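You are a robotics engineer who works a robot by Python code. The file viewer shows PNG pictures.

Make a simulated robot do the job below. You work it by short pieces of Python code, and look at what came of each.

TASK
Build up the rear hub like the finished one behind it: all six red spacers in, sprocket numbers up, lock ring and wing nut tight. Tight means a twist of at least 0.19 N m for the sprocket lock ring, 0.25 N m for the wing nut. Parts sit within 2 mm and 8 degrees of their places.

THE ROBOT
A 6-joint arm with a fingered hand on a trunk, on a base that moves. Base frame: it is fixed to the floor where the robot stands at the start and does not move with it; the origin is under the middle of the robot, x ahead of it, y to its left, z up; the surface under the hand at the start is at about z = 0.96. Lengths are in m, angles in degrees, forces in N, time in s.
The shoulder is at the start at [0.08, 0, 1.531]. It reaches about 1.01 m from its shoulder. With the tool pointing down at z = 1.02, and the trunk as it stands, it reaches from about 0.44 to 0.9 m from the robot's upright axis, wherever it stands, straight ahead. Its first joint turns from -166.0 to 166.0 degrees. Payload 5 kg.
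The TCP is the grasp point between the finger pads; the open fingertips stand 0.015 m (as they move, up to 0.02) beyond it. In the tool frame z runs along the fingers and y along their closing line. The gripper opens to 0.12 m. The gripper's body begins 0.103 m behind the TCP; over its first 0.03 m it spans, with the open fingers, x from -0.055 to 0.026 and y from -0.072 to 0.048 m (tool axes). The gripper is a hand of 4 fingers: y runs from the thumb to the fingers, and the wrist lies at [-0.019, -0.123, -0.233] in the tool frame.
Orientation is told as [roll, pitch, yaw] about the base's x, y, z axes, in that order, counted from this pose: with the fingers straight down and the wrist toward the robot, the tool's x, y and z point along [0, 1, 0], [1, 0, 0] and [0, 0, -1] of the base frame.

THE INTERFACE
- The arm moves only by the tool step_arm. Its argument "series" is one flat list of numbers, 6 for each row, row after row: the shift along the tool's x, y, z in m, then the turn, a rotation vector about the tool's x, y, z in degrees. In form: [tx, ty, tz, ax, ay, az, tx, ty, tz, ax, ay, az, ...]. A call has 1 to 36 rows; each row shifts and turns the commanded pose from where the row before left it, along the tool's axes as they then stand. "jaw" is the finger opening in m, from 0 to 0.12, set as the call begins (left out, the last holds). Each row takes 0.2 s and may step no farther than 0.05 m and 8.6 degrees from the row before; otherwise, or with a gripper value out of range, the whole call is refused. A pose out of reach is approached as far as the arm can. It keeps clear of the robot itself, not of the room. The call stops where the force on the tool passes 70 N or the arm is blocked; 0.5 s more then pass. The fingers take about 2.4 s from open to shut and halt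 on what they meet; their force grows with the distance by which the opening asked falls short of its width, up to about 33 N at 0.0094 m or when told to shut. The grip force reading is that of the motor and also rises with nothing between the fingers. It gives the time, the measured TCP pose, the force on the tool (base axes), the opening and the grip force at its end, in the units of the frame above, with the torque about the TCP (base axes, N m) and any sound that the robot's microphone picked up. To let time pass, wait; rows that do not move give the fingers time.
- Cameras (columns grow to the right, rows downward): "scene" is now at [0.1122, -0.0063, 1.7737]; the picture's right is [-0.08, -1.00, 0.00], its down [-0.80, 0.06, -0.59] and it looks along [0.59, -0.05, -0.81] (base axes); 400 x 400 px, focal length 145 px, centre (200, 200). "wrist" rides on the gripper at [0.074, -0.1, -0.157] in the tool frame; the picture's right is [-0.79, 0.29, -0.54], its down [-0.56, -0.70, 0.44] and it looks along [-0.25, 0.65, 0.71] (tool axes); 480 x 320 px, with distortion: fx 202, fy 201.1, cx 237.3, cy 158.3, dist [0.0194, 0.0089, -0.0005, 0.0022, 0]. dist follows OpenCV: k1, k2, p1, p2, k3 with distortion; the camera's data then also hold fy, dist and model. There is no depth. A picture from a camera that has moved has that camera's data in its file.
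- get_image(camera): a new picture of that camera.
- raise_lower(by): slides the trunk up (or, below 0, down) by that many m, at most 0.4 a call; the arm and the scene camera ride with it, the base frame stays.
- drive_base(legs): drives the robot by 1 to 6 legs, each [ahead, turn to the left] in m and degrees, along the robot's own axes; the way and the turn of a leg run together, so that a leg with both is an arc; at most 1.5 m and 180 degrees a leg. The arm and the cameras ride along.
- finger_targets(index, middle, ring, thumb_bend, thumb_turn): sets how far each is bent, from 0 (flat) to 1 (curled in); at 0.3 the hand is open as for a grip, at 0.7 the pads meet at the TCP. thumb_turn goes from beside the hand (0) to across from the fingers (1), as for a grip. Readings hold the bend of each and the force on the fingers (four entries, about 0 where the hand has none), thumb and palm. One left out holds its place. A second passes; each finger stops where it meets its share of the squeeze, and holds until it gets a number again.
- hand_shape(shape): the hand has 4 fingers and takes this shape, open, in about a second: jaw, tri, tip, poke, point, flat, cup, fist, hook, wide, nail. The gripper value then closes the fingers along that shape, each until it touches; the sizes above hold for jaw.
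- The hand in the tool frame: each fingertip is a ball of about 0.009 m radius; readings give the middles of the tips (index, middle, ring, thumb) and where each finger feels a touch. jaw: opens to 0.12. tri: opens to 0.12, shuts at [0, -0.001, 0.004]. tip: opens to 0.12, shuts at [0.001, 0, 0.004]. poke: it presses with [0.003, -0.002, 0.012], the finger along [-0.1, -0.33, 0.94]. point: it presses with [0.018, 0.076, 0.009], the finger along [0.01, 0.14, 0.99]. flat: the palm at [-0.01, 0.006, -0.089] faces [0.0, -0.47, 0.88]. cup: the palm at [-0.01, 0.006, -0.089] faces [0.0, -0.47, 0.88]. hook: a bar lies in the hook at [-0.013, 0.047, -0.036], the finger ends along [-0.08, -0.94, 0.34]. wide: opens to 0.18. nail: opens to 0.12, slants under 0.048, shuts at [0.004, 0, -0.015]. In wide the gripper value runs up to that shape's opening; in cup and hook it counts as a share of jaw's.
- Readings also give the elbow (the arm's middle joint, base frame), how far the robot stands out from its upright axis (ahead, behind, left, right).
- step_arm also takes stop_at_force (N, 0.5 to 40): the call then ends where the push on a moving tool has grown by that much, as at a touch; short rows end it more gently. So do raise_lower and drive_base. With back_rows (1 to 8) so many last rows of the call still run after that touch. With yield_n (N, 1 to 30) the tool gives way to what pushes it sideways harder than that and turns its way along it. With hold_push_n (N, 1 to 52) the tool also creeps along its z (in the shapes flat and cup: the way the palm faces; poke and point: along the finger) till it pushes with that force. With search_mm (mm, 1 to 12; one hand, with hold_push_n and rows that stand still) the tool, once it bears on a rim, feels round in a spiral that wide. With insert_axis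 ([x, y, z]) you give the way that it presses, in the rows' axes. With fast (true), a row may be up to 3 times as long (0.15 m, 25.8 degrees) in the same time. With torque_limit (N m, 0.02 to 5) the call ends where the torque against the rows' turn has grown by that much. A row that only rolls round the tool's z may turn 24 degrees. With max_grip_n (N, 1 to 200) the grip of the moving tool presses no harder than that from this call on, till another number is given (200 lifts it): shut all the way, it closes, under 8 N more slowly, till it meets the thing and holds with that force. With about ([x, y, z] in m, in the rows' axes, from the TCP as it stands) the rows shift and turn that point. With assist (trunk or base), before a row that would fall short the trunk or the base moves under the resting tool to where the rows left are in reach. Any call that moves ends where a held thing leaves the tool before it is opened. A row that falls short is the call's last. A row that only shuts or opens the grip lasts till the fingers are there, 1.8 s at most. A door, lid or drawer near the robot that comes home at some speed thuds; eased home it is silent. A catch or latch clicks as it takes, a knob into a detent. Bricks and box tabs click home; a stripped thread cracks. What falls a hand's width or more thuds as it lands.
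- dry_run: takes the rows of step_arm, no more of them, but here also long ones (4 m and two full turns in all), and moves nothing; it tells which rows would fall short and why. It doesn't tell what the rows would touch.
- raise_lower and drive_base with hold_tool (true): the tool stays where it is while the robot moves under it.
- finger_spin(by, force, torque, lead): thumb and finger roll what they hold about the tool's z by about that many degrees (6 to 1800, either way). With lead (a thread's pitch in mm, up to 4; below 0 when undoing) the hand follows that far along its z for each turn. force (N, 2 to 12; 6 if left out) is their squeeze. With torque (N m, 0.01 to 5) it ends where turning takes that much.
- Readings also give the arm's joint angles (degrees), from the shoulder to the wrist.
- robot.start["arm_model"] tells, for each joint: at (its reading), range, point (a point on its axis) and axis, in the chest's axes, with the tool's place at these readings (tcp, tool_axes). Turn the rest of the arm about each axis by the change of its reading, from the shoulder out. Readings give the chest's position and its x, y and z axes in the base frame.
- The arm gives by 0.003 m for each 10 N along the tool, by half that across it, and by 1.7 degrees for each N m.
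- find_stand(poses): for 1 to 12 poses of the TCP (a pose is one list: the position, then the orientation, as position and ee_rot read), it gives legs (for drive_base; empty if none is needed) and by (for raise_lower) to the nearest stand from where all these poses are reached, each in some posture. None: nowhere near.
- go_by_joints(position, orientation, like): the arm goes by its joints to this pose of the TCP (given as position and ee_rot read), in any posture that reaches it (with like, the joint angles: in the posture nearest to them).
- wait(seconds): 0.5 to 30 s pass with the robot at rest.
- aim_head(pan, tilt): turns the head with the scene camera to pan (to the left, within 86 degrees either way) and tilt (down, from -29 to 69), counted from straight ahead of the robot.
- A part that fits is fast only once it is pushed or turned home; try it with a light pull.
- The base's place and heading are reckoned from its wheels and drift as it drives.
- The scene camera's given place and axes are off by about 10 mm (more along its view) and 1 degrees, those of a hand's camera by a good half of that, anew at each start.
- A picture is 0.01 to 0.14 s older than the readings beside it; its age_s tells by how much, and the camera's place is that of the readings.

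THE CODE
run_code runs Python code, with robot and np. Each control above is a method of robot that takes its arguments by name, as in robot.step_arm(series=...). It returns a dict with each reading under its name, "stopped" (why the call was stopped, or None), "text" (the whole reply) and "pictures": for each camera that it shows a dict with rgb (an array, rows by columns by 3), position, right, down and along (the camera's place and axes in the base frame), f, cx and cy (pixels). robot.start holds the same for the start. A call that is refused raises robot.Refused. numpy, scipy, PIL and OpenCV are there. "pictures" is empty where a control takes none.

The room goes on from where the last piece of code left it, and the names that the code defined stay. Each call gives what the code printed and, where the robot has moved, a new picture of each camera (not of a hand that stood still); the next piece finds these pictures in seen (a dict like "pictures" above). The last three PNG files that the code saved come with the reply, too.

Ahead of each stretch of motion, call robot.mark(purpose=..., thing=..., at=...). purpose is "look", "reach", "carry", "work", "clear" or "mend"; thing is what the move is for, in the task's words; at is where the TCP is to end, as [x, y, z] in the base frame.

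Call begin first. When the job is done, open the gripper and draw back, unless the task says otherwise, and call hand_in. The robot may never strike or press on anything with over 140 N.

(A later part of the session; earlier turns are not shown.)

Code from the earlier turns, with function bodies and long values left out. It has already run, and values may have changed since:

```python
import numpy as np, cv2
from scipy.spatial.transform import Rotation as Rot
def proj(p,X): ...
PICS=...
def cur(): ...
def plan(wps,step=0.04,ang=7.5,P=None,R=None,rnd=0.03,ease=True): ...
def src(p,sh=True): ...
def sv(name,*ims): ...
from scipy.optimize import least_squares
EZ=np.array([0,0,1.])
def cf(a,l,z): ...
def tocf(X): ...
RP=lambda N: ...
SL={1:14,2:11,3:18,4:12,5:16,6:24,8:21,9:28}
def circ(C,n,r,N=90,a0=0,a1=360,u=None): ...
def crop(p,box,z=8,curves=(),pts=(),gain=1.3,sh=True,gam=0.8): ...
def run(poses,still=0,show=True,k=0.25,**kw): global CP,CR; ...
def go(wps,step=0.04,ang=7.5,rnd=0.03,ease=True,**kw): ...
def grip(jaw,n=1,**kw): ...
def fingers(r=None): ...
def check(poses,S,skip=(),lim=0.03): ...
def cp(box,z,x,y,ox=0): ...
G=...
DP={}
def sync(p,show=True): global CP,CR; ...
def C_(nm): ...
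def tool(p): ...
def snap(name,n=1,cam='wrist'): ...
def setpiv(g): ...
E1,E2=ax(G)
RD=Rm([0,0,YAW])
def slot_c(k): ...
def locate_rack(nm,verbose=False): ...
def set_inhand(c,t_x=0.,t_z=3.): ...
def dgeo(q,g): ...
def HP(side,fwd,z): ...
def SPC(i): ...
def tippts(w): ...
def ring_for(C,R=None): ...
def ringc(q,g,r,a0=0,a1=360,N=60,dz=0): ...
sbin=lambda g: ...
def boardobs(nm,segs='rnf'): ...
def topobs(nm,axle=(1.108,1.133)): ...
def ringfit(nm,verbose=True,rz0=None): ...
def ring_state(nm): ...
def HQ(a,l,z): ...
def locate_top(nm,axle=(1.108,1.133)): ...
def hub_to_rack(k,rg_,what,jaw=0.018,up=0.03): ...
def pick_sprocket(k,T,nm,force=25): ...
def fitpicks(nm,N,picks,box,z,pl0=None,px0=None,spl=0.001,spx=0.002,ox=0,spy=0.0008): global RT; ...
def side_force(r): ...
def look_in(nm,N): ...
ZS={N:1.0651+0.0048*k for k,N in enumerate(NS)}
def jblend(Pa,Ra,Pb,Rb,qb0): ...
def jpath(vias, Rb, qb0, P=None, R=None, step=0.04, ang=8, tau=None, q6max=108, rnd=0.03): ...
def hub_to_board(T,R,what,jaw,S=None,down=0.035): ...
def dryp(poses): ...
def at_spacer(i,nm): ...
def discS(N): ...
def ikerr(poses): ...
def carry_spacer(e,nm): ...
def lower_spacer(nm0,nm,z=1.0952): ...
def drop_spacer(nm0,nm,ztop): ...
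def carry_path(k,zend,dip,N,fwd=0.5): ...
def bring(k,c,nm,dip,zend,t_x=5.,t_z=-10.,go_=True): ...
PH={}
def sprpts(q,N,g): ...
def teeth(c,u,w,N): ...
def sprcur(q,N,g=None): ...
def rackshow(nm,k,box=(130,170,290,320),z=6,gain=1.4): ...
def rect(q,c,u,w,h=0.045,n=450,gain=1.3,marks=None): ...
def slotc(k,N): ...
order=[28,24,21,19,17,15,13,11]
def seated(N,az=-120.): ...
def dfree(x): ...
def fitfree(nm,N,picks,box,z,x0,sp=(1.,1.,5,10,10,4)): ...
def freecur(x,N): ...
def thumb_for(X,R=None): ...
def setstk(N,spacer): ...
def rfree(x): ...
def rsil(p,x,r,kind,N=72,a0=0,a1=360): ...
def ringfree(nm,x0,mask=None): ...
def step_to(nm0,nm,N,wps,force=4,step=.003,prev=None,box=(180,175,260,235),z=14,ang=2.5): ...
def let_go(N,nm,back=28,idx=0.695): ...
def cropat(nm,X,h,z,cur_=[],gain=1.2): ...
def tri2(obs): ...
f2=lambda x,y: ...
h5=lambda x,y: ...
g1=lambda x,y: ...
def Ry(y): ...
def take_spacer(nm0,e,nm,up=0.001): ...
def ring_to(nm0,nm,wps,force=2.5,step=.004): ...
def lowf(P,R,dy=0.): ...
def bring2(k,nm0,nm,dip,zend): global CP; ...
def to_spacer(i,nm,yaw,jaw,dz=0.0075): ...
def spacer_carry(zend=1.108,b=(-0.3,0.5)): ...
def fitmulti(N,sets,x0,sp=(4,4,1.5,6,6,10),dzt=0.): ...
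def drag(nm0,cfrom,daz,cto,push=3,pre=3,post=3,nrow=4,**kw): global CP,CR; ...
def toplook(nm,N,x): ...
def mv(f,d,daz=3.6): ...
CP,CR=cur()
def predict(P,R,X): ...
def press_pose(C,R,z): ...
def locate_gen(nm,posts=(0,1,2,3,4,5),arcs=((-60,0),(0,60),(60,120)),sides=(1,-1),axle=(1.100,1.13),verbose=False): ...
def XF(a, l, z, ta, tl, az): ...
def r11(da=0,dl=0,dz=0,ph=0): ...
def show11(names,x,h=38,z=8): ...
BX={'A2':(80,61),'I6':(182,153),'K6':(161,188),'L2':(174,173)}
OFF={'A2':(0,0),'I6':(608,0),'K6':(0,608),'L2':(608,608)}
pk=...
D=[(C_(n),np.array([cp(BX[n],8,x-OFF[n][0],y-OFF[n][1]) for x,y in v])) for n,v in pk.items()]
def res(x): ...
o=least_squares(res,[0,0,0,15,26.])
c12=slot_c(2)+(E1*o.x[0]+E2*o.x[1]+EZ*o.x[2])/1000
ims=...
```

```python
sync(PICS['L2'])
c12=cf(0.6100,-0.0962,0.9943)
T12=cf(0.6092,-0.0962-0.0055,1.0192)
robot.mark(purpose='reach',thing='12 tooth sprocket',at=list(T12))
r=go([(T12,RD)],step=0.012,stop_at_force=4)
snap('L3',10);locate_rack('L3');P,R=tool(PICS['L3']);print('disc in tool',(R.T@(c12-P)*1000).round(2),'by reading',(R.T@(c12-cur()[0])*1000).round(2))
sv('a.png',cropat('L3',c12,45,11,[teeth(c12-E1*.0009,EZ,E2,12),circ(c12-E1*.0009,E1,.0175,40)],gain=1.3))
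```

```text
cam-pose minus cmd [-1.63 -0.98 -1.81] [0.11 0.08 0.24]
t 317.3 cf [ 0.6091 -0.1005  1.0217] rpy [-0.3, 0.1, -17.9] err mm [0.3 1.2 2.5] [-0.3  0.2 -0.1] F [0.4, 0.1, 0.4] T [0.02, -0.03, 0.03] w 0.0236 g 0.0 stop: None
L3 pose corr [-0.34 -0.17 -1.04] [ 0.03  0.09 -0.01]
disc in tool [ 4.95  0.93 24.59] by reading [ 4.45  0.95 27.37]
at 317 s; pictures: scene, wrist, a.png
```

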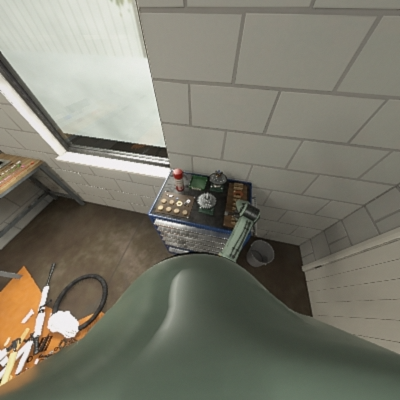

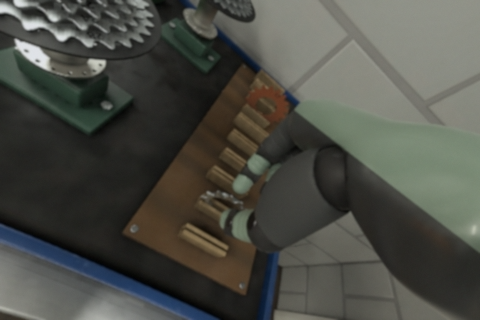

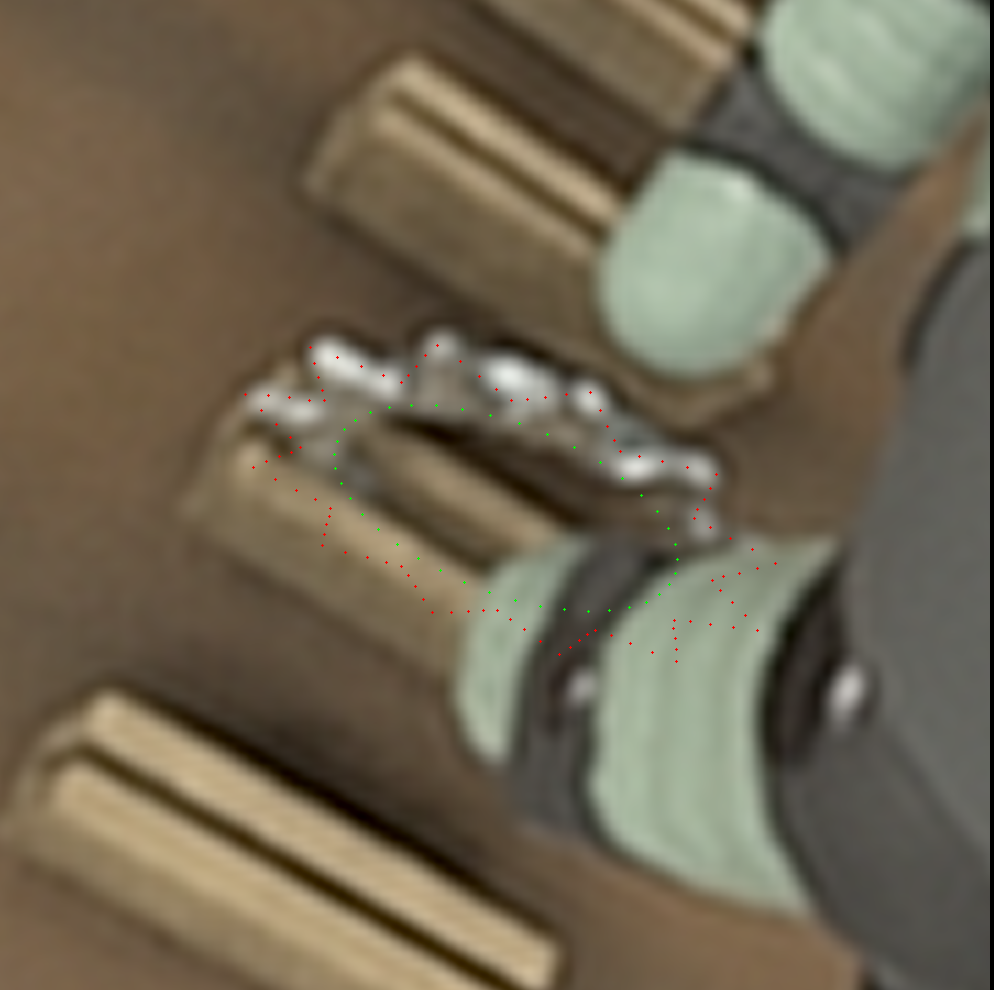

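```python
sync(PICS['L3'])
r=run([(CP+EZ*0.0014-E2*0.0004,CR)],still=5,jaw=0.0,max_grip_n=20,k=0);fingers()
snap('L4',10);locate_rack('L4');P,R=tool(PICS['L4']);cin=R.T@(c12-P);print('disc in tool',(cin*1000).round(2))
sv('a.png',cropat('L4',c12,45,11,[teeth(c12-E1*.0009,EZ,E2,12),circ(c12-E1*.0009,E1,.0175,40)],gain=1.3))
```

```text
cam-pose minus cmd [ 0.05  0.4  -0.9 ] [-0.23  0.16 -0.12]
t 319.0 cf [ 0.61   -0.1016  1.0234] rpy [-0.5, -0.1, -17.9] err mm [ 0.8 -0.4  3.1] [-0.2 -0.2  0. ] F [0.4, -0.5, 2.7] T [-0.02, -0.04, -0.06] w 0.0038 g 20.3 stop: None
   bend: [0.71, 0.95, 0.97, 0.68, 1.0]
   finger forces: [16.4, 0.1, 0.0, 0.0, 12.6, 0.0]
   fingertips: [[0.005, 0.0049, 0.0039], [-0.0105, -0.0052, -0.0598], [-0.0325, -0.0082, -0.0701], [0.0006, -0.0083, 0.0022]]
   touch: [[0.005, 0.0016, 0.005], -, -, [0.0014, -0.002, 0.0027]]
   joint angles: [37.0, 9.5, 0.0, 102.9, 11.4, -77.0, -18.2]
L4 pose corr [-0.27 -0.28 -0.97] [ 0.03  0.11 -0.01]
disc in tool [ 4.93  0.61 27.82]
at 319 s; pictures: scene, wrist, a.png
```

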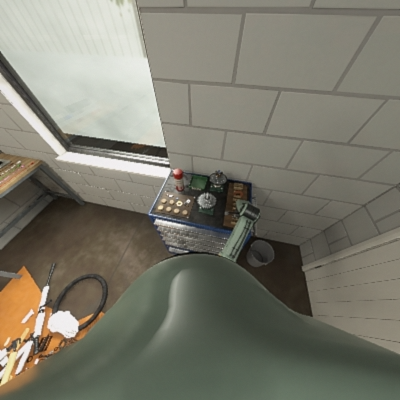

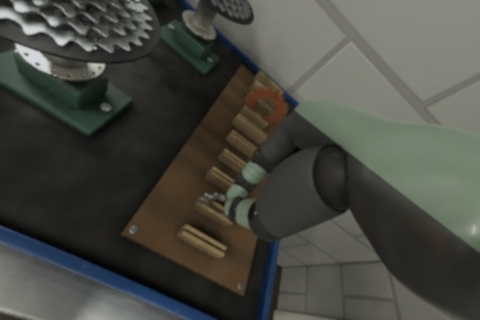

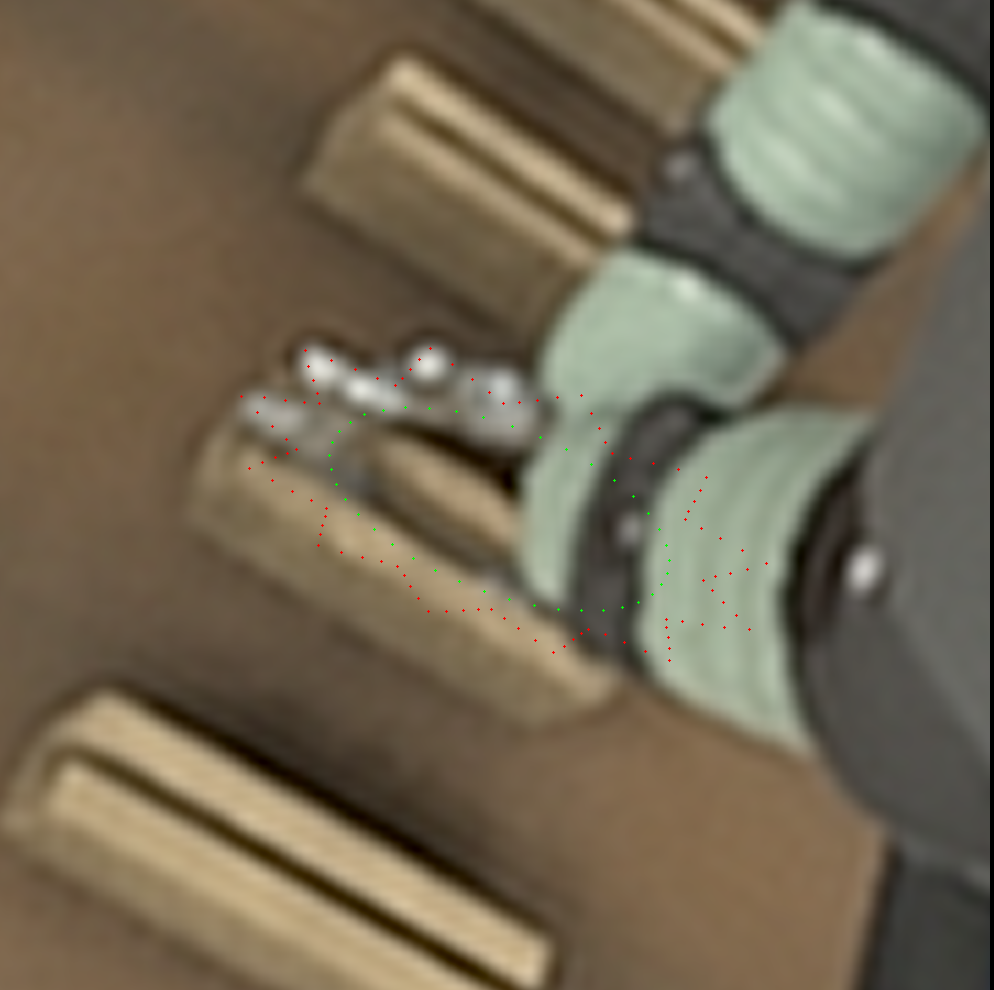

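```python
sync(PICS['L4'])
robot.mark(purpose='carry',thing='12 tooth sprocket',at=list(HP(0,-25,1.12)))
r=run(plan([(CP+EZ*0.026,RD)],0.009,P=CP,R=CR,ease=False));fingers()
snap('L5',10);locate_rack('L5')
set_inhand(cin,8,-14);G['t_y']=1.0;G['py']=0.0008;setpiv(G)
q=C_('L5');c,u,v,n=dgeo(q,G)
sv('a.png',cropat('L5',c,40,12,sprcur(q,12),gain=1.2));print(proj(q,c))
```

```text
cam-pose minus cmd [0.42 0.35 1.83] [-0.06 -0.05 -0.05]
t 320.3 cf [ 0.6089 -0.1011  1.0475] rpy [0.0, -0.1, -18.0] err mm [-0.6  0.  -0.6] [-0.  -0.1 -0.2] F [0.0, 0.2, -0.8] T [0.0, -0.01, 0.02] w 0.0001 g 19.8 stop: stopped in row 3: the held thing left the tool; the commanded pose is now the measured one
   bend: [0.71, 1.0, 1.0, 0.71, 1.0]
   finger forces: [0.1, 0.0, 0.1, 0.0, 0.0, 0.1]
   fingertips: [[0.0033, 0.0022, 0.0021], [-0.0102, -0.0031, -0.0695], [-0.0333, -0.005, -0.0776], [-0.003, -0.0054, 0.0017]]
   joint angles: [37.2, 10.6, 0.0, 105.7, 11.7, -81.1, -17.3]
L5 pose corr [-0.73 -0.77 -1.22] [-0.02  0.13 -0.04]
[221.1647 210.2456]
at 320 s; pictures: scene, wrist, a.png
```

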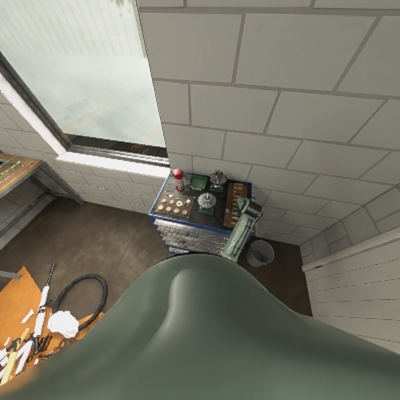

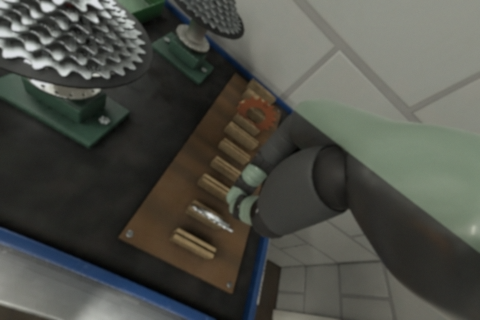

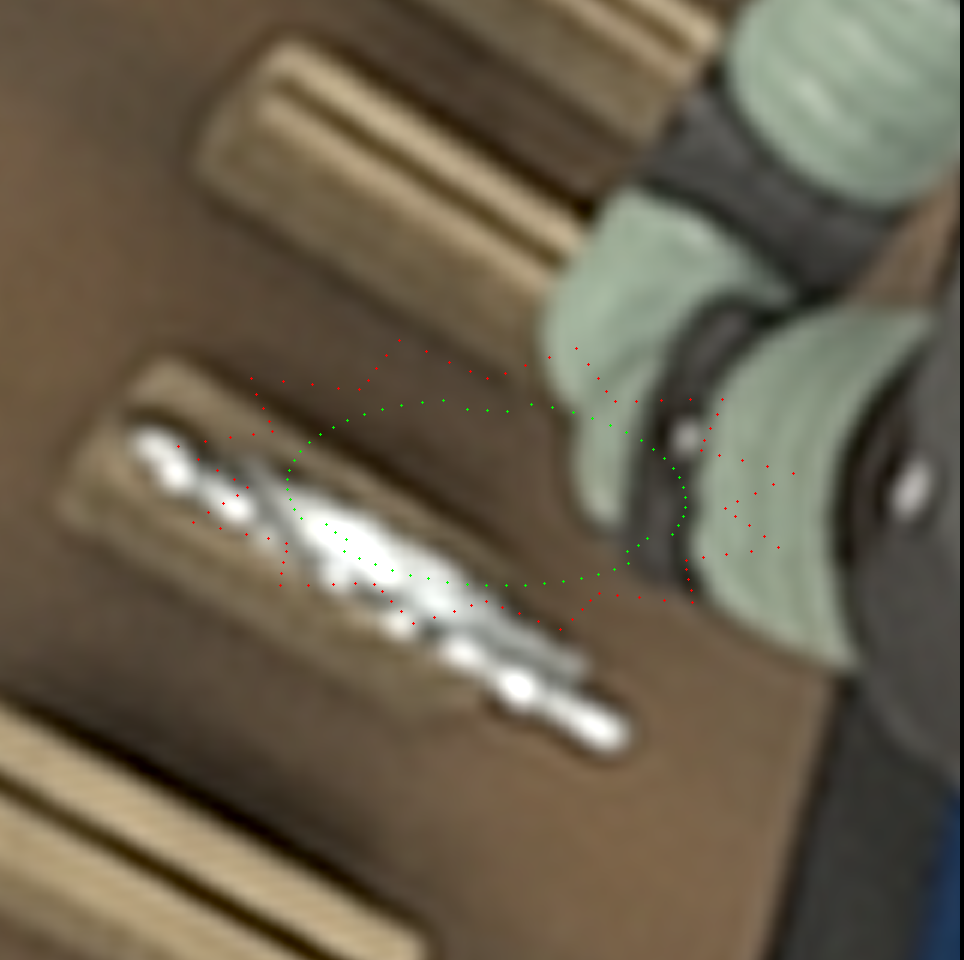

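```python
snap('L6',16);locate_rack('L6');q=C_('L6')
BB=(183,195,243,245)
sv('a.png',crop(q,BB,18,gain=0.85,gam=1.0))
sv('b.png',crop(q,BB,18,gain=0.9,gam=1.0,sh=False))
print(tocf(q['position']))
snap('LS',8,cam='scene');s=PICS['LS']
sv('c.png',crop(s,(215,185,265,240),16,gain=1.3))
```

```text
L6 pose corr [-0.75 -0.79 -1.22] [-0.02  0.13 -0.03]
[ 0.5079 -0.0247  1.2063]
at 320 s; pictures: a.png, b.png, c.png
```

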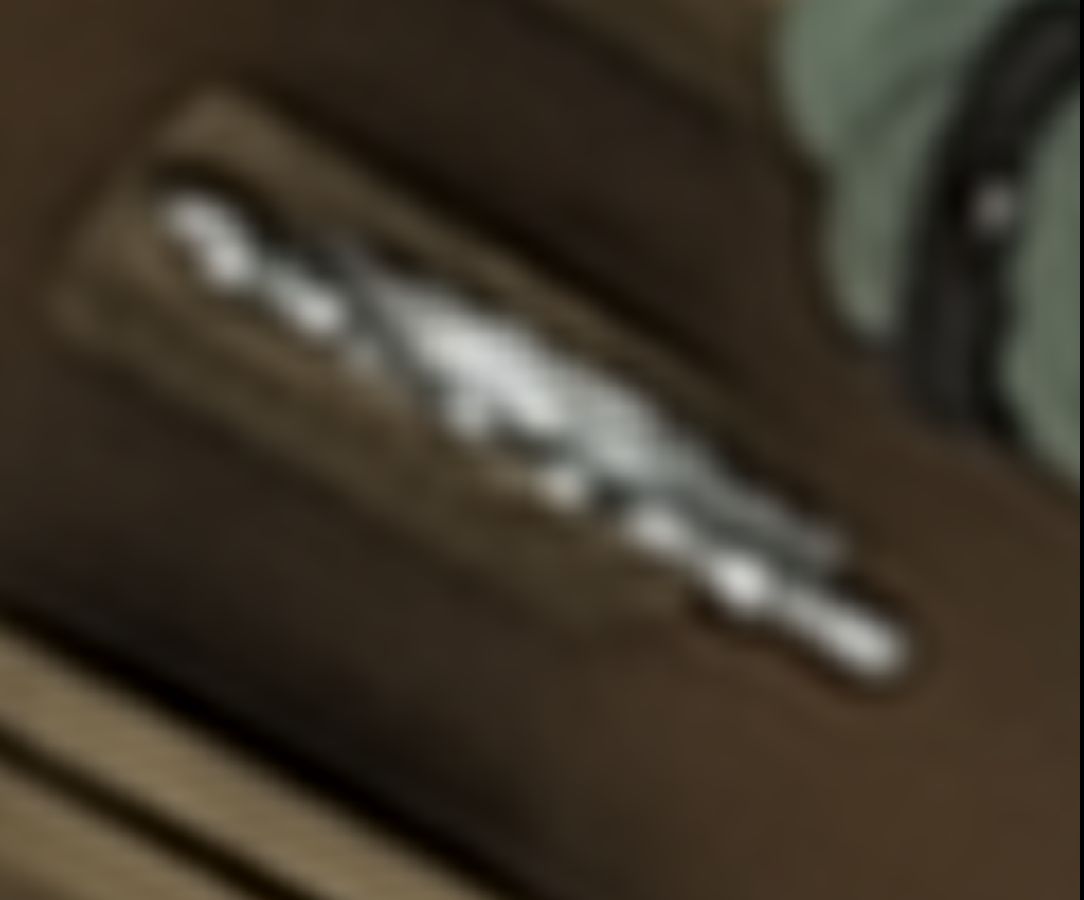

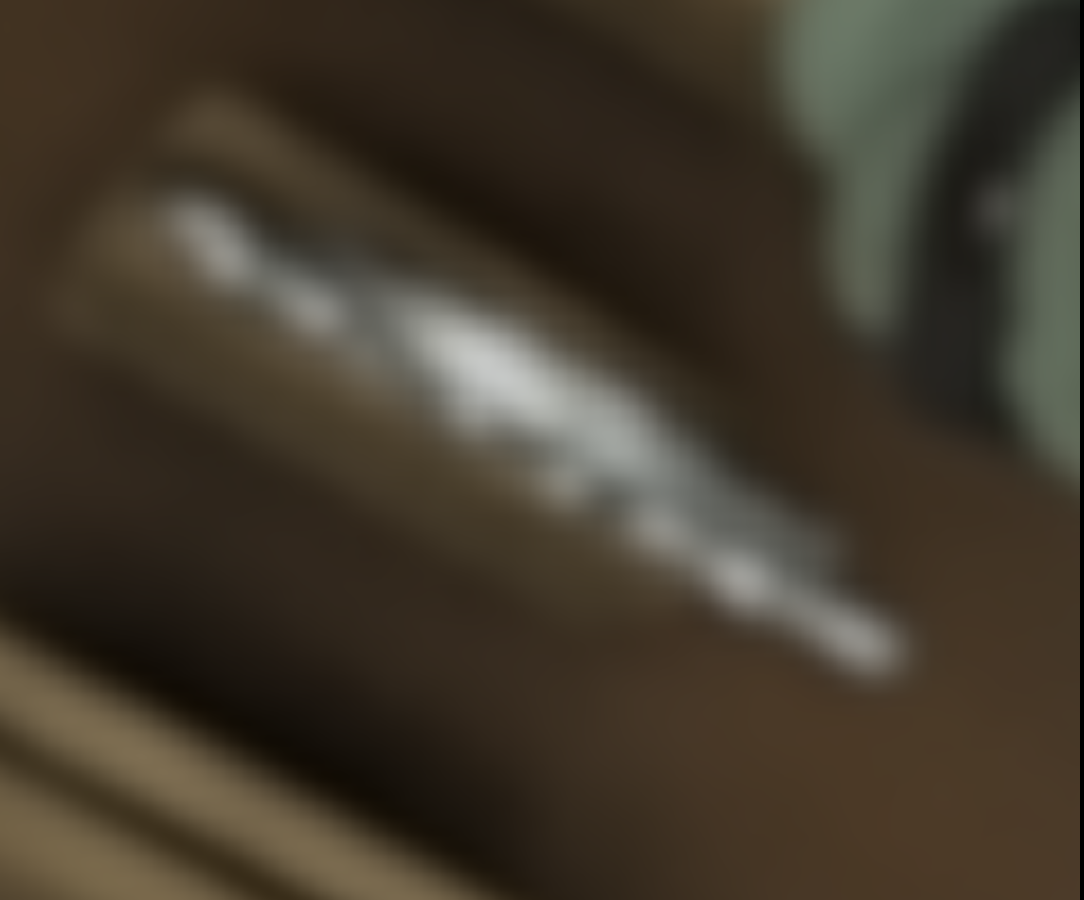

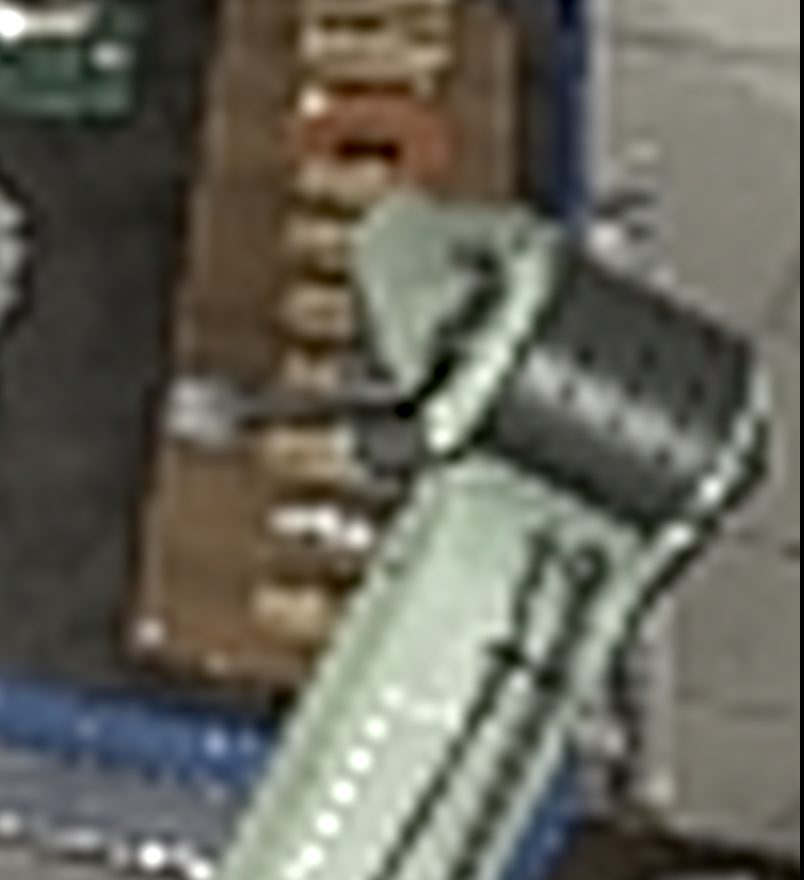

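```python
def lean12(x):
    # along, lateral, z (mm), lean toward the robot, yaw, phase
    c=cf(x[0]/1000,x[1]/1000,x[2]/1000);Rl=Rot.from_rotvec(EZ*np.radians(x[4])).as_matrix()@Rot.from_rotvec(-E2*np.radians(x[3])).as_matrix()
    up,sd,n=Rl@EZ,Rl@E2,Rl@E1;a=np.radians(x[5]);u=up*np.cos(a)+sd*np.sin(a);return c,u,np.cross(u,n),n,up,sd
def fit12(D,x0,sp,foot=(611,969,2,2.5),rt=0.0263):
    def res(x):
        c,u,w,n,up,sd=lean12(x);A=np.radians(15+np.arange(12)*30);X=c+rt*(np.cos(A)[:,None]*u+np.sin(A)[:,None]*w);e=[]
        for q,P in D:
            F_=proj(q,X)
            for uv in P:
                d=F_-uv;e+=list(d[np.argmin((d**2).sum(1))]/.6)
        e=np.array(e);e=np.sign(e)*np.sqrt(2*(np.sqrt(1+e*e)-1));b=tocf(c-up*0.0265)*1000
        return np.r_[e,(b[0]-foot[0])/foot[2],(b[2]-foot[1])/foot[3],(x-x0)/sp]
    out=[]
    for ph in (-12,-6,0,6,12):
        o=least_squares(res,np.array(x0,float)+[0,0,0,0,0,ph]);out.append((o.cost,o.x))
    out.sort(key=lambda t:t[0])
    for c_,x in out: print(round(c_,1),x.round(1))
    return out[0][1]
def cur12(x):
    c,u,w,n,up,sd=lean12(x);return [teeth(c,u,w,12),circ(c+n*.0039,n,.0205,50),circ(c-n*.0009,n,.0175,40)]
print(lean12([600,-100,993,25,0,0])[4]@E1)
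D6=[(q,np.array([cp(BB,18,x,y) for x,y in [(182,210),(228,260),(315,310),(470,420),(565,490),(740,582),(878,652)]]))]
x12=fit12(D6,np.array([600,-101,993,25,0,0.]),np.array([20,20,20,20,8,60]))
sv('a.png',crop(q,BB,18,cur12(x12),gain=1.0))
```

```text
-0.4226182617406994
4.4 [600.9 -99.7 993.   24.5  -1.8  -5.8]
4.4 [600.9 -99.7 993.   24.5  -1.8  -5.8]
8.9 [ 600.9 -101.4  992.2   23.    -1.2   10.2]
9.3 [ 600.9 -101.3  992.2   22.7   -0.8   10.9]
11.9 [ 601.8 -100.8  993.1   21.9   -1.8  -10.4]
at 320 s; pictures: a.png
```

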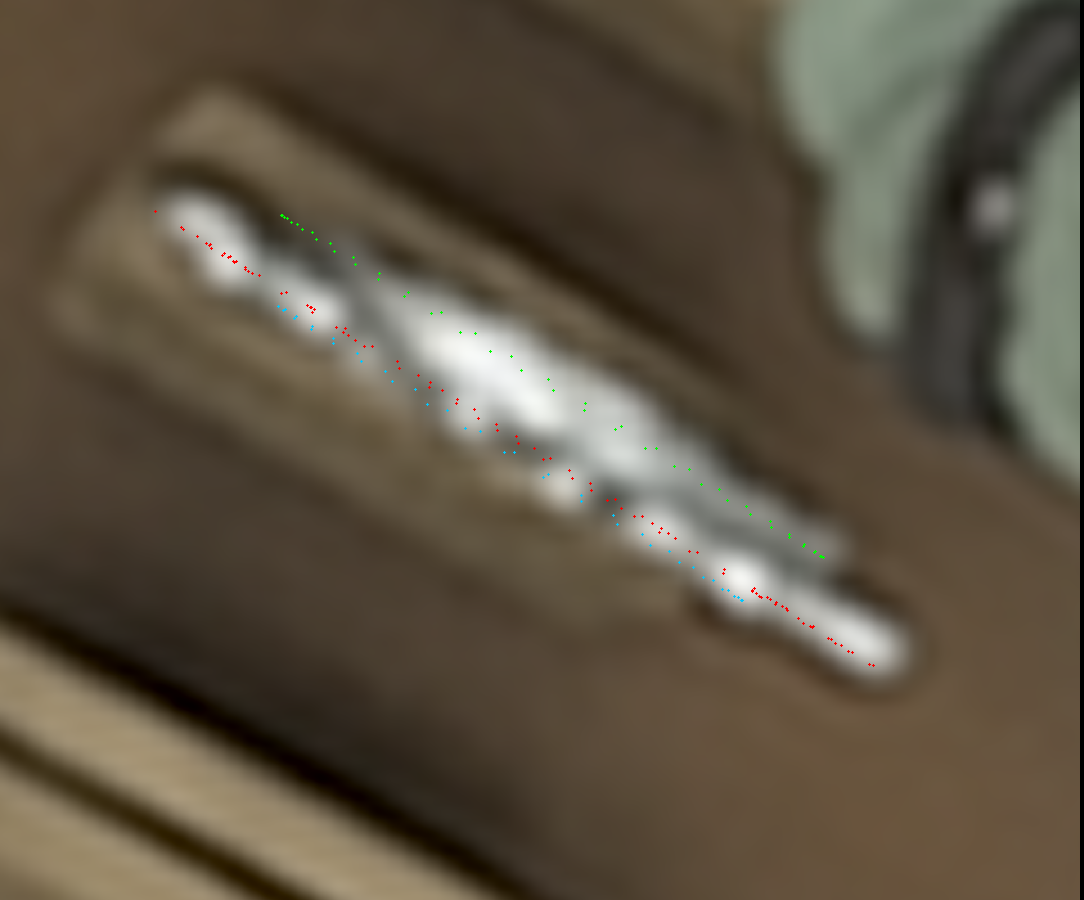

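```python
for nm in ['C2','E2','F7','G6','H8','I7','I8','J9','J10','J11','L4']:
    rd=PICS[nm]['rd'];ft=np.array(rd['fingertips']);t=rd.get('touch')
    s=''
    if t is not None:
        try:
            if isinstance(t,str): t=eval(t.replace('-,','None,').replace(', -]',', None]'))
            s=[((np.array(t[i])-ft[i])*1000).round(1).tolist() if t[i] is not None and t[i]!='-' else None for i in(0,3)]
        except Exception as e: s=str(t)
    print(nm,rd['width'],rd['gripper_force'],(ft[[0,3]]*1000).round(1).tolist(),s)
```

```text
C2 0.0001 25.1 [[7.6, 7.1, 4.2], [0.2, -8.7, 2.8]] [[-0.2, -7.0, 0.2], [0.0, 8.3, 0.9]]
E2 0.0 24.7 [[4.4, 6.1, 4.9], [-0.9, -7.2, 2.5]] [[-0.3, -3.9, -0.8], [0.5, 7.6, 0.8]]
F7 0.0 24.9 [[2.9, 7.3, 5.2], [0.7, -6.8, 2.9]] [[0.3, -5.7, -1.0], [-1.1, 7.4, 0.5]]
G6 0.0001 24.8 [[3.1, 6.0, 6.1], [-0.1, -8.7, 3.5]] [[-0.4, -5.1, -2.5], [0.1, 6.5, -0.2]]
H8 0.0001 24.9 [[3.1, 5.2, 5.0], [-0.7, -9.3, 2.7]] [[0.0, -5.6, 0.4], [0.3, 7.2, 0.0]]
I7 0.0014 25.6 [[5.9, 5.9, 5.3], [2.2, -9.4, 3.3]] [[-0.2, -5.6, 0.2], [-0.7, 7.3, -0.4]]
I8 0.0001 25.9 [[2.4, 5.7, 4.5], [-0.8, -8.0, 2.0]] [[-1.3, -5.2, -1.5], [1.6, 7.3, 1.3]]
J9 0.0187 0.1 [[1.7, 17.8, 5.1], [-0.2, -19.2, 3.2]] [[-2.1, 5.0, 2.1], [0.4, -3.2, 2.9]]
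J10 0.0 21.9 [[3.6, 5.7, 5.6], [0.5, -8.5, 3.1]] [[0.9, -5.7, -0.7], [0.7, 7.8, 0.3]]
J11 0.0 21.8 [[3.6, 5.7, 5.6], [-1.6, -6.9, 2.0]] [[-1.4, -4.8, -2.4], [2.7, 5.6, 0.9]]
L4 0.0038 20.3 [[5.0, 4.9, 3.9], [0.6, -8.3, 2.2]] [[0.0, -3.3, 1.1], [0.8, 6.3, 0.5]]
at 320 s; pictures: none, as the robot has not moved
```

```python
sync(PICS['L6'])
def grasp12(x,rp=0.0193,extra=7,side=0.):
    c,u,w,n,up,sd=lean12(x);R=Rot.from_rotvec(-sd*np.radians(extra)).as_matrix()@np.c_[sd,n,-up]
    return c+up*rp+n*0.0015+sd*side-R@np.array([0.0015,0.0018,0.0038]),R,up
Tg,Rg,upg=grasp12(x12);print(np.linalg.det(Rg),tocf(Tg))
poses=plan([(Tg+upg*0.027,Rg)],0.02,7,P=CP,R=CR);print(ikerr(poses));check(poses,tippts(0.022),skip=('s2',))
robot.mark(purpose='mend',thing='12 tooth sprocket',at=list(Tg))
r=run(poses,jaw=0.022);fingers()
snap('L7',14);locate_rack('L7');q=C_('L7')
c_=proj(q,lean12(x12)[0]);B7=(int(c_[0])-35,int(c_[1])-30,int(c_[0])+35,int(c_[1])+30);print(B7)
sv('a.png',crop(q,B7,15,cur12(x12),gain=1.1))
```

```text
cam-pose minus cmd [-1.86  0.23 -0.63] [ 0.16  0.17 -0.1 ]
0.9999999999999993 [ 0.5907 -0.1009  1.0135]
(np.float64(1.0434509375034872e-11), np.float64(76.80573927490778))
rows 6 near: {} ik err 0.0 q end [ 44. -10.   0. 110.  37. -40. -40.] max dq [1. 5. 0. 2. 8. 9. 7.]
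t 321.9 cf [ 0.5818 -0.0989  1.037 ] rpy [0.1, -31.4, -19.6] err mm [ 2.7  0.9 -1.1] [0.1 0.  0.1] F [0.7, -0.5, -0.1] T [0.01, 0.03, 0.01] w 0.0186 g 0.0 stop: None
   bend: [0.62, 0.93, 0.95, 0.64, 1.0]
   finger forces: [0.0, 0.0, 0.0, 0.0, 0.0, 0.0]
   fingertips: [[0.0011, 0.02, 0.0054], [-0.0111, -0.0057, -0.0566], [-0.0325, -0.0084, -0.0656], [0.0003, -0.0204, 0.0035]]
   joint angles: [44.0, -9.7, 0.0, 110.1, 36.8, -40.0, -39.3]
L7 pose corr [-0.93 -0.45 -2.04] [-0.    0.2   0.02]
(179, 185, 249, 245)
at 322 s; pictures: scene, wrist, a.png
```

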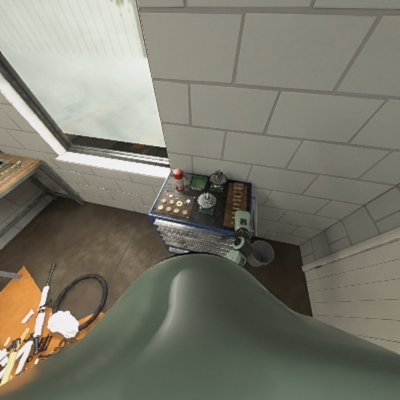

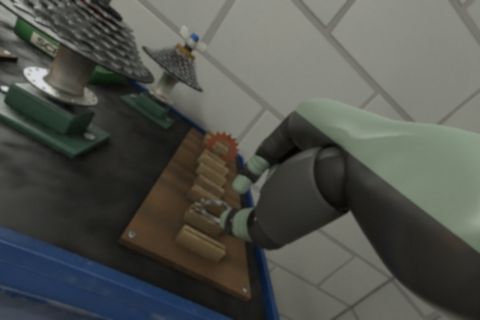

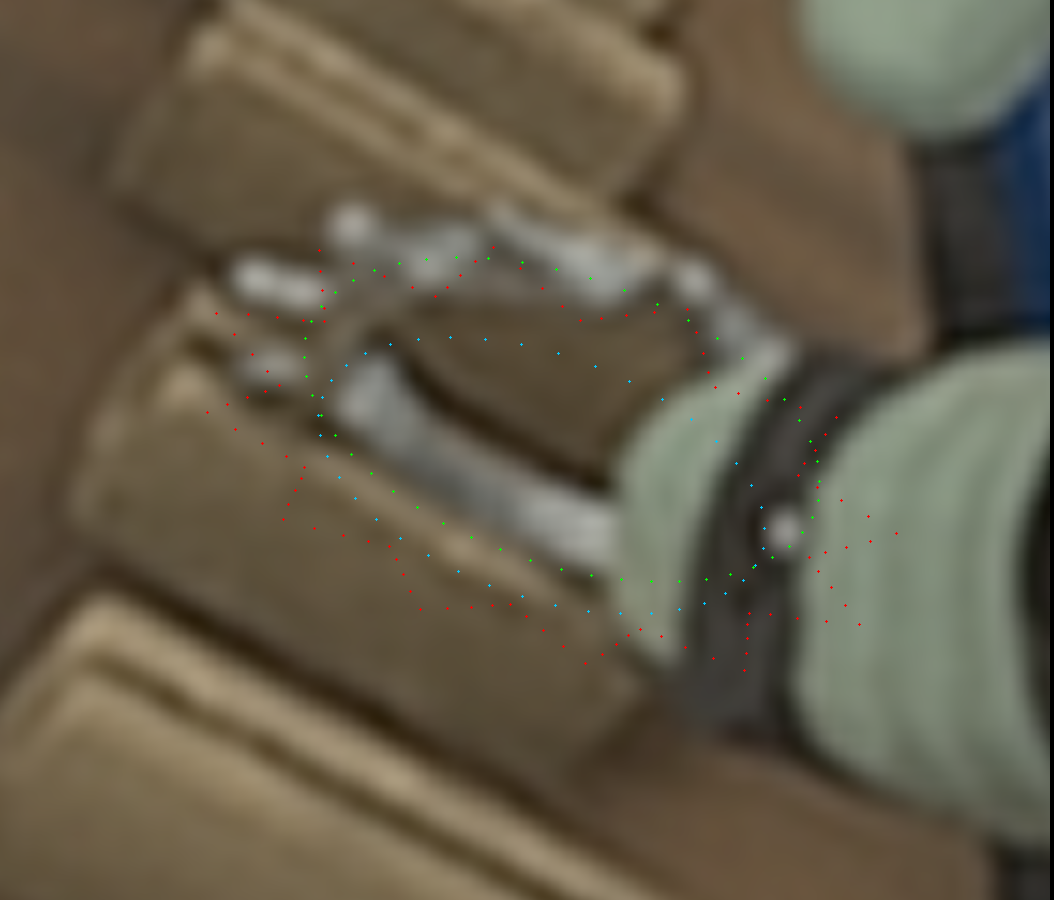

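```python
def blob(nm,uv,h=4):
    im=src(PICS[nm],False).astype(float)[...,2];x,y=int(round(uv[0])),int(round(uv[1]))
    for it in range(3):
        s=im[y-h:y+h+1,x-h:x+h+1];w_=np.clip(s-np.percentile(s,45)-3,0,None)**0.5;ys,xs=np.mgrid[y-h:y+h+1,x-h:x+h+1]
        c=np.array([(w_*xs).sum(),(w_*ys).sum()])/w_.sum();x,y=int(round(c[0])),int(round(c[1]))
    return c
sc={'K6':(126,249),'L2':(129,234),'L3':(134,228),'L6':(129,233),'L7':(131,235)}
ob=[(n,blob(n,v)) for n,v in sc.items()];print(ob)
def tri_(ob,x0):
    o=least_squares(lambda X:np.concatenate([proj(C_(n),X)-uv for n,uv in ob]),x0,x_scale=.001);return o.x,o.fun
X,f=tri_(ob[:4],cf(.556,-.035,.964));print(tocf(X),f.round(2),proj(C_('L7'),X)-ob[4][1])
X,f=tri_(ob,cf(.556,-.035,.964));print(tocf(X),f.round(2))
D7=[(C_('L7'),np.array([cp(B7,15,x,y) for x,y in [(243,272),(350,222),(500,212),(690,275),(250,368)]]))]
x12b=fit12(D6+D7,np.array([599,-99,997,25,0,0.]),np.array([20,20,20,20,8,60]),foot=(611,972,4,8))
sv('a.png',crop(C_('L7'),B7,15,cur12(x12b),gain=1.1));sv('b.png',crop(C_('L6'),BB,15,cur12(x12b),gain=1.0))
```

```text
[('K6', array([125.9459, 249.0726])), ('L2', array([126.8304, 234.1678])), ('L3', array([132.919 , 228.5337])), ('L6', array([128.7824, 233.546 ])), ('L7', array([131.1904, 234.1247]))]
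[ 0.5539 -0.0327  0.979 ] [ 0.03  0.13 -0.    0.13 -0.06  0.46  0.05 -0.76] [ 5.8866 -8.0813]
[ 0.5565 -0.0332  0.9657] [ 0.1  -0.53  0.13  0.17 -0.43  0.77  0.03 -0.64  0.18  0.04]
9.0 [598.9 -98.1 998.1  25.2  -1.9  -5.1]
9.0 [598.9 -98.1 998.1  25.2  -1.9  -5.1]
9.0 [598.9 -98.1 998.1  25.2  -1.9  -5.1]
9.0 [598.9 -98.1 998.1  25.2  -1.9  -5.1]
42.1 [599.5 -99.7 995.9  23.6  -1.4   9.4]
at 322 s; pictures: a.png, b.png
```

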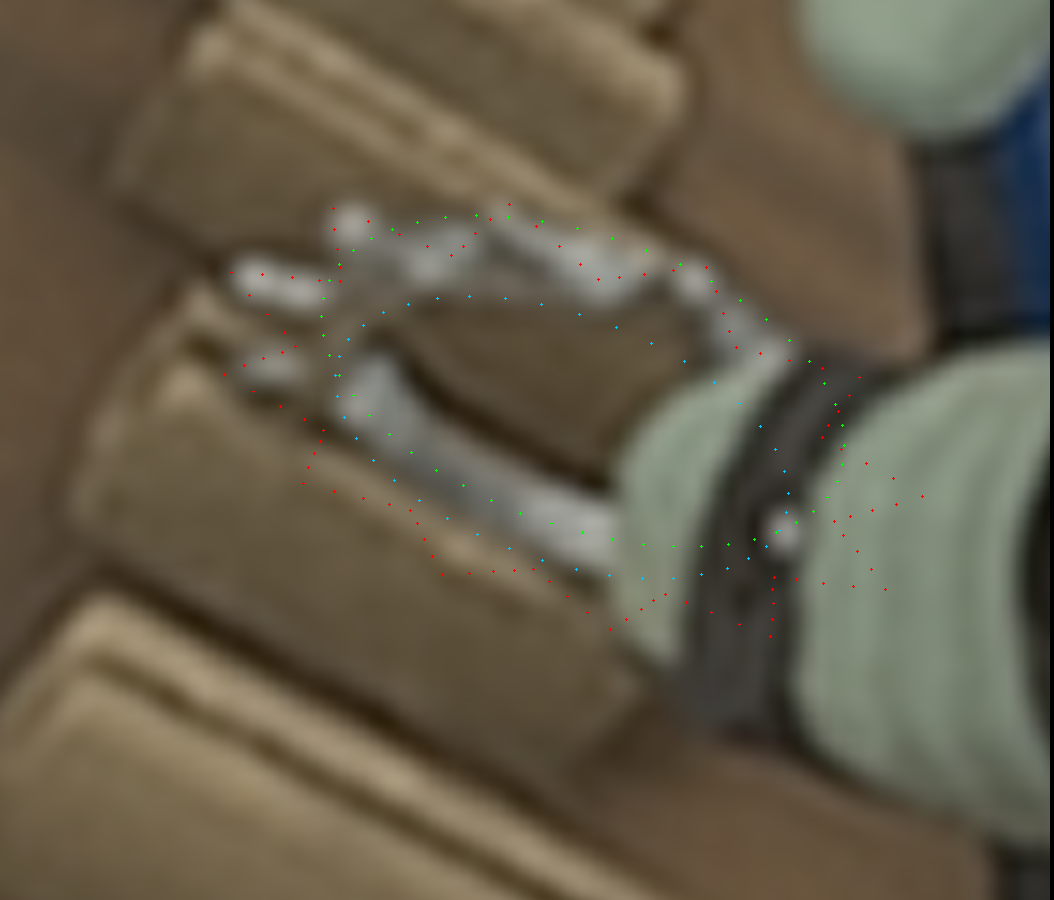

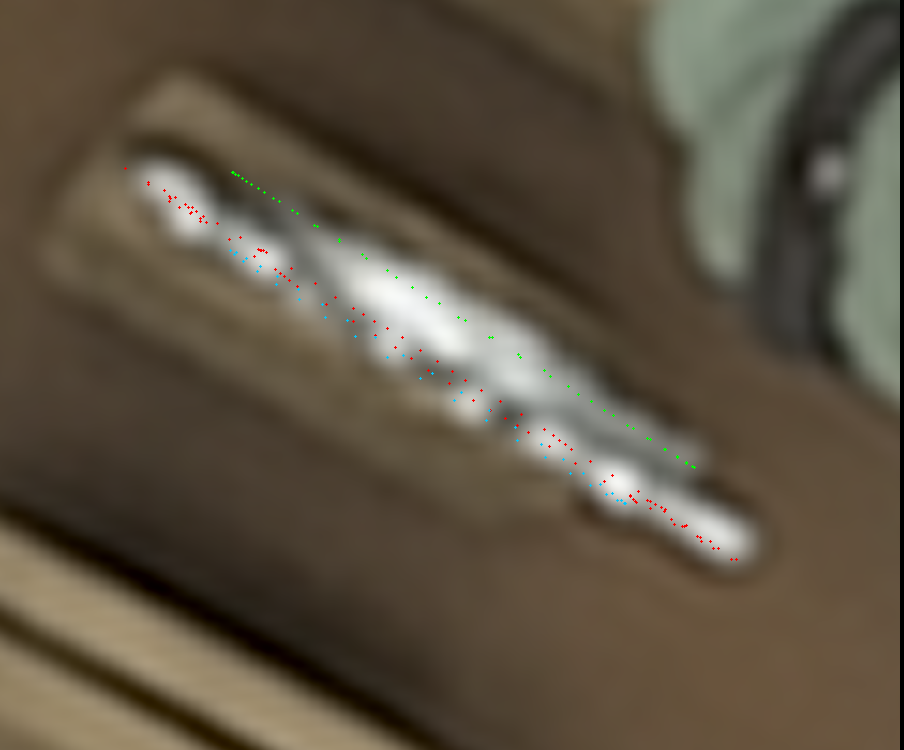

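```python
sync(PICS['L7'])
Tg,Rg,upg=grasp12(x12b,rp=0.0191,side=0.002)
r=go([(Tg+upg*0.014,Rg),(Tg,Rg)],step=0.008,rnd=0.004,stop_at_force=3);fingers()
snap('L8',14);locate_rack('L8');q=C_('L8');P,R=tool(q)
print('TCP err in tool',(R.T@(P-Tg)*1000).round(2),'screw',(proj(q,X)-blob('L8',proj(q,X))).round(2))
c_=proj(q,lean12(x12b)[0]);B8=(int(c_[0])-35,int(c_[1])-30,int(c_[0])+35,int(c_[1])+30);print(B8)
sv('a.png',crop(q,B8,15,cur12(x12b),gain=1.1))
```

```text
cam-pose minus cmd [-0.29 -0.61 -2.66] [0.2  0.22 0.06]
t 323.2 cf [ 0.5899 -0.0961  1.0205] rpy [-0.1, -32.4, -19.4] err mm [1.7 0.6 2.2] [-0.1 -0.1  0.3] F [-0.3, 0.2, 0.4] T [0.02, -0.03, -0.01] w 0.0186 g 0.1 stop: None
   bend: [0.62, 0.93, 0.95, 0.64, 1.0]
   finger forces: [0.0, 0.1, 0.0, 0.1, 0.1, 0.0]
   fingertips: [[0.0011, 0.02, 0.0054], [-0.0111, -0.0057, -0.0566], [-0.0325, -0.0084, -0.0656], [0.0003, -0.0204, 0.0035]]
   joint angles: [42.7, -9.3, 0.0, 106.1, 39.1, -35.6, -42.2]
L8 pose corr [-0.56 -0.43 -1.18] [-0.01  0.13  0.02]
TCP err in tool [0.78 1.31 0.25] screw [0.18 0.8 ]
(193, 181, 263, 241)
at 323 s; pictures: scene, wrist, a.png
```

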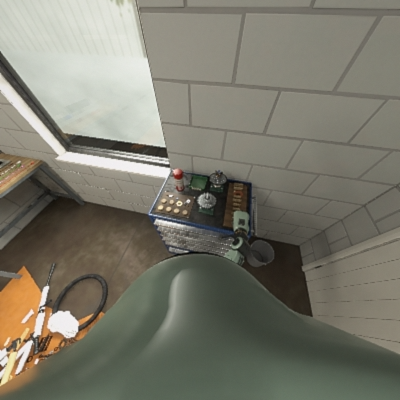

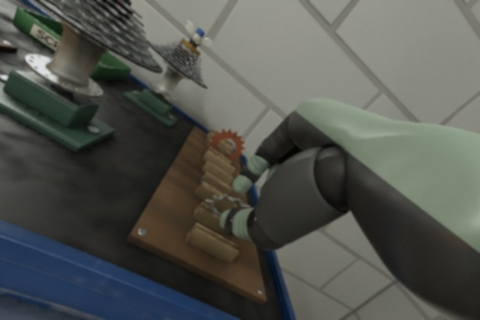

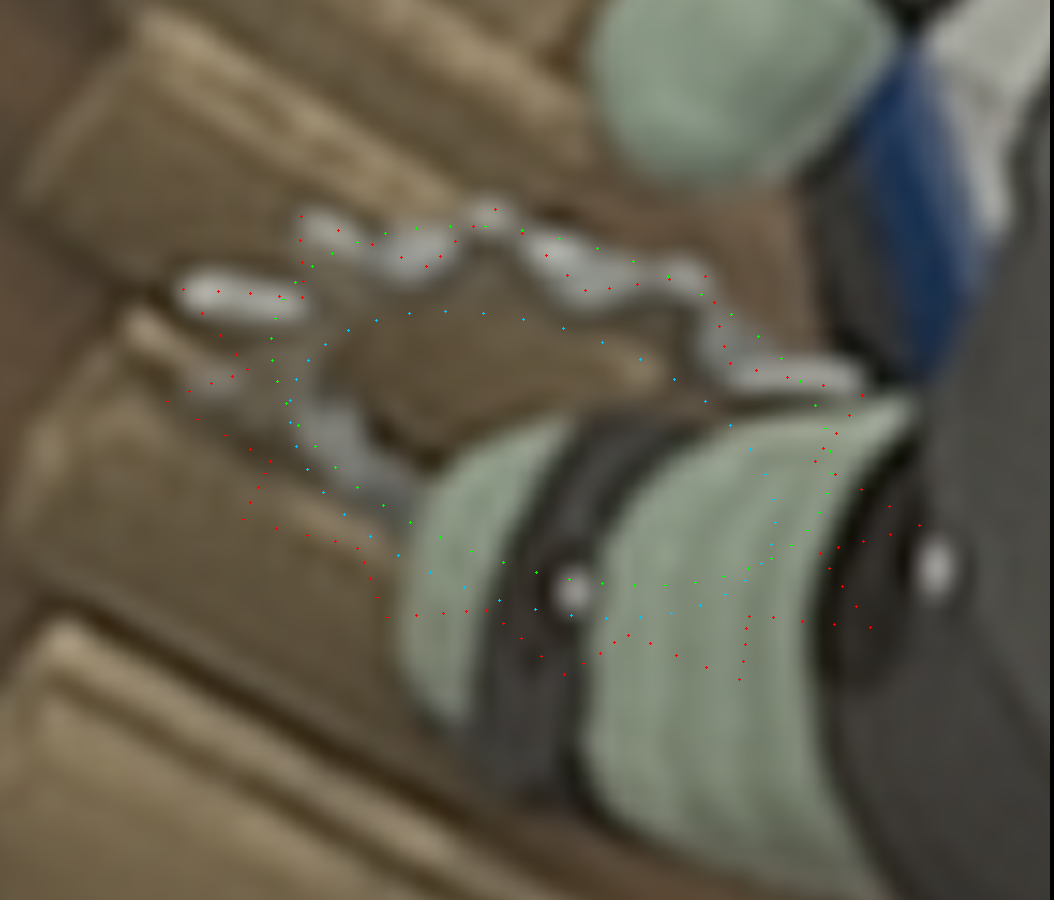

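```python
sync(PICS['L8'])
r=grip(0.0,n=3,max_grip_n=14);fingers()
snap('L9',14);locate_rack('L9');q=C_('L9');P,R=tool(q)
print('TCP err in tool',(R.T@(P-Tg)*1000).round(2))
sv('a.png',crop(q,B8,15,cur12(x12b),gain=1.1))
```

```text
cam-pose minus cmd [ 1.02  0.16 -0.08] [-0.14  0.12  0.09]
t 324.7 cf [ 0.5894 -0.0962  1.0203] rpy [-0.2, -32.4, -19.5] err mm [-0.3  0.4  1.6] [-0.  -0.2 -0. ] F [-0.2, -0.3, 1.0] T [-0.07, -0.04, -0.04] w 0.0006 g 13.6 stop: None
   bend: [0.69, 0.97, 0.99, 0.7, 1.0]
   finger forces: [13.5, 0.0, 0.1, 0.1, 13.3, 0.0]
   fingertips: [[0.0026, 0.0092, 0.0042], [-0.012, -0.0059, -0.0636], [-0.0328, -0.008, -0.0713], [-0.0001, -0.0091, 0.003]]
   touch: [[0.0016, 0.0032, 0.0038], -, -, [-0.0002, -0.002, 0.0035]]
   joint angles: [42.7, -9.3, 0.0, 106.1, 39.1, -35.6, -42.1]
L9 pose corr [-0.28 -0.58 -1.3 ] [ 0.    0.13 -0.02]
TCP err in tool [0.62 0.93 0.33]
at 325 s; pictures: scene, wrist, a.png
```

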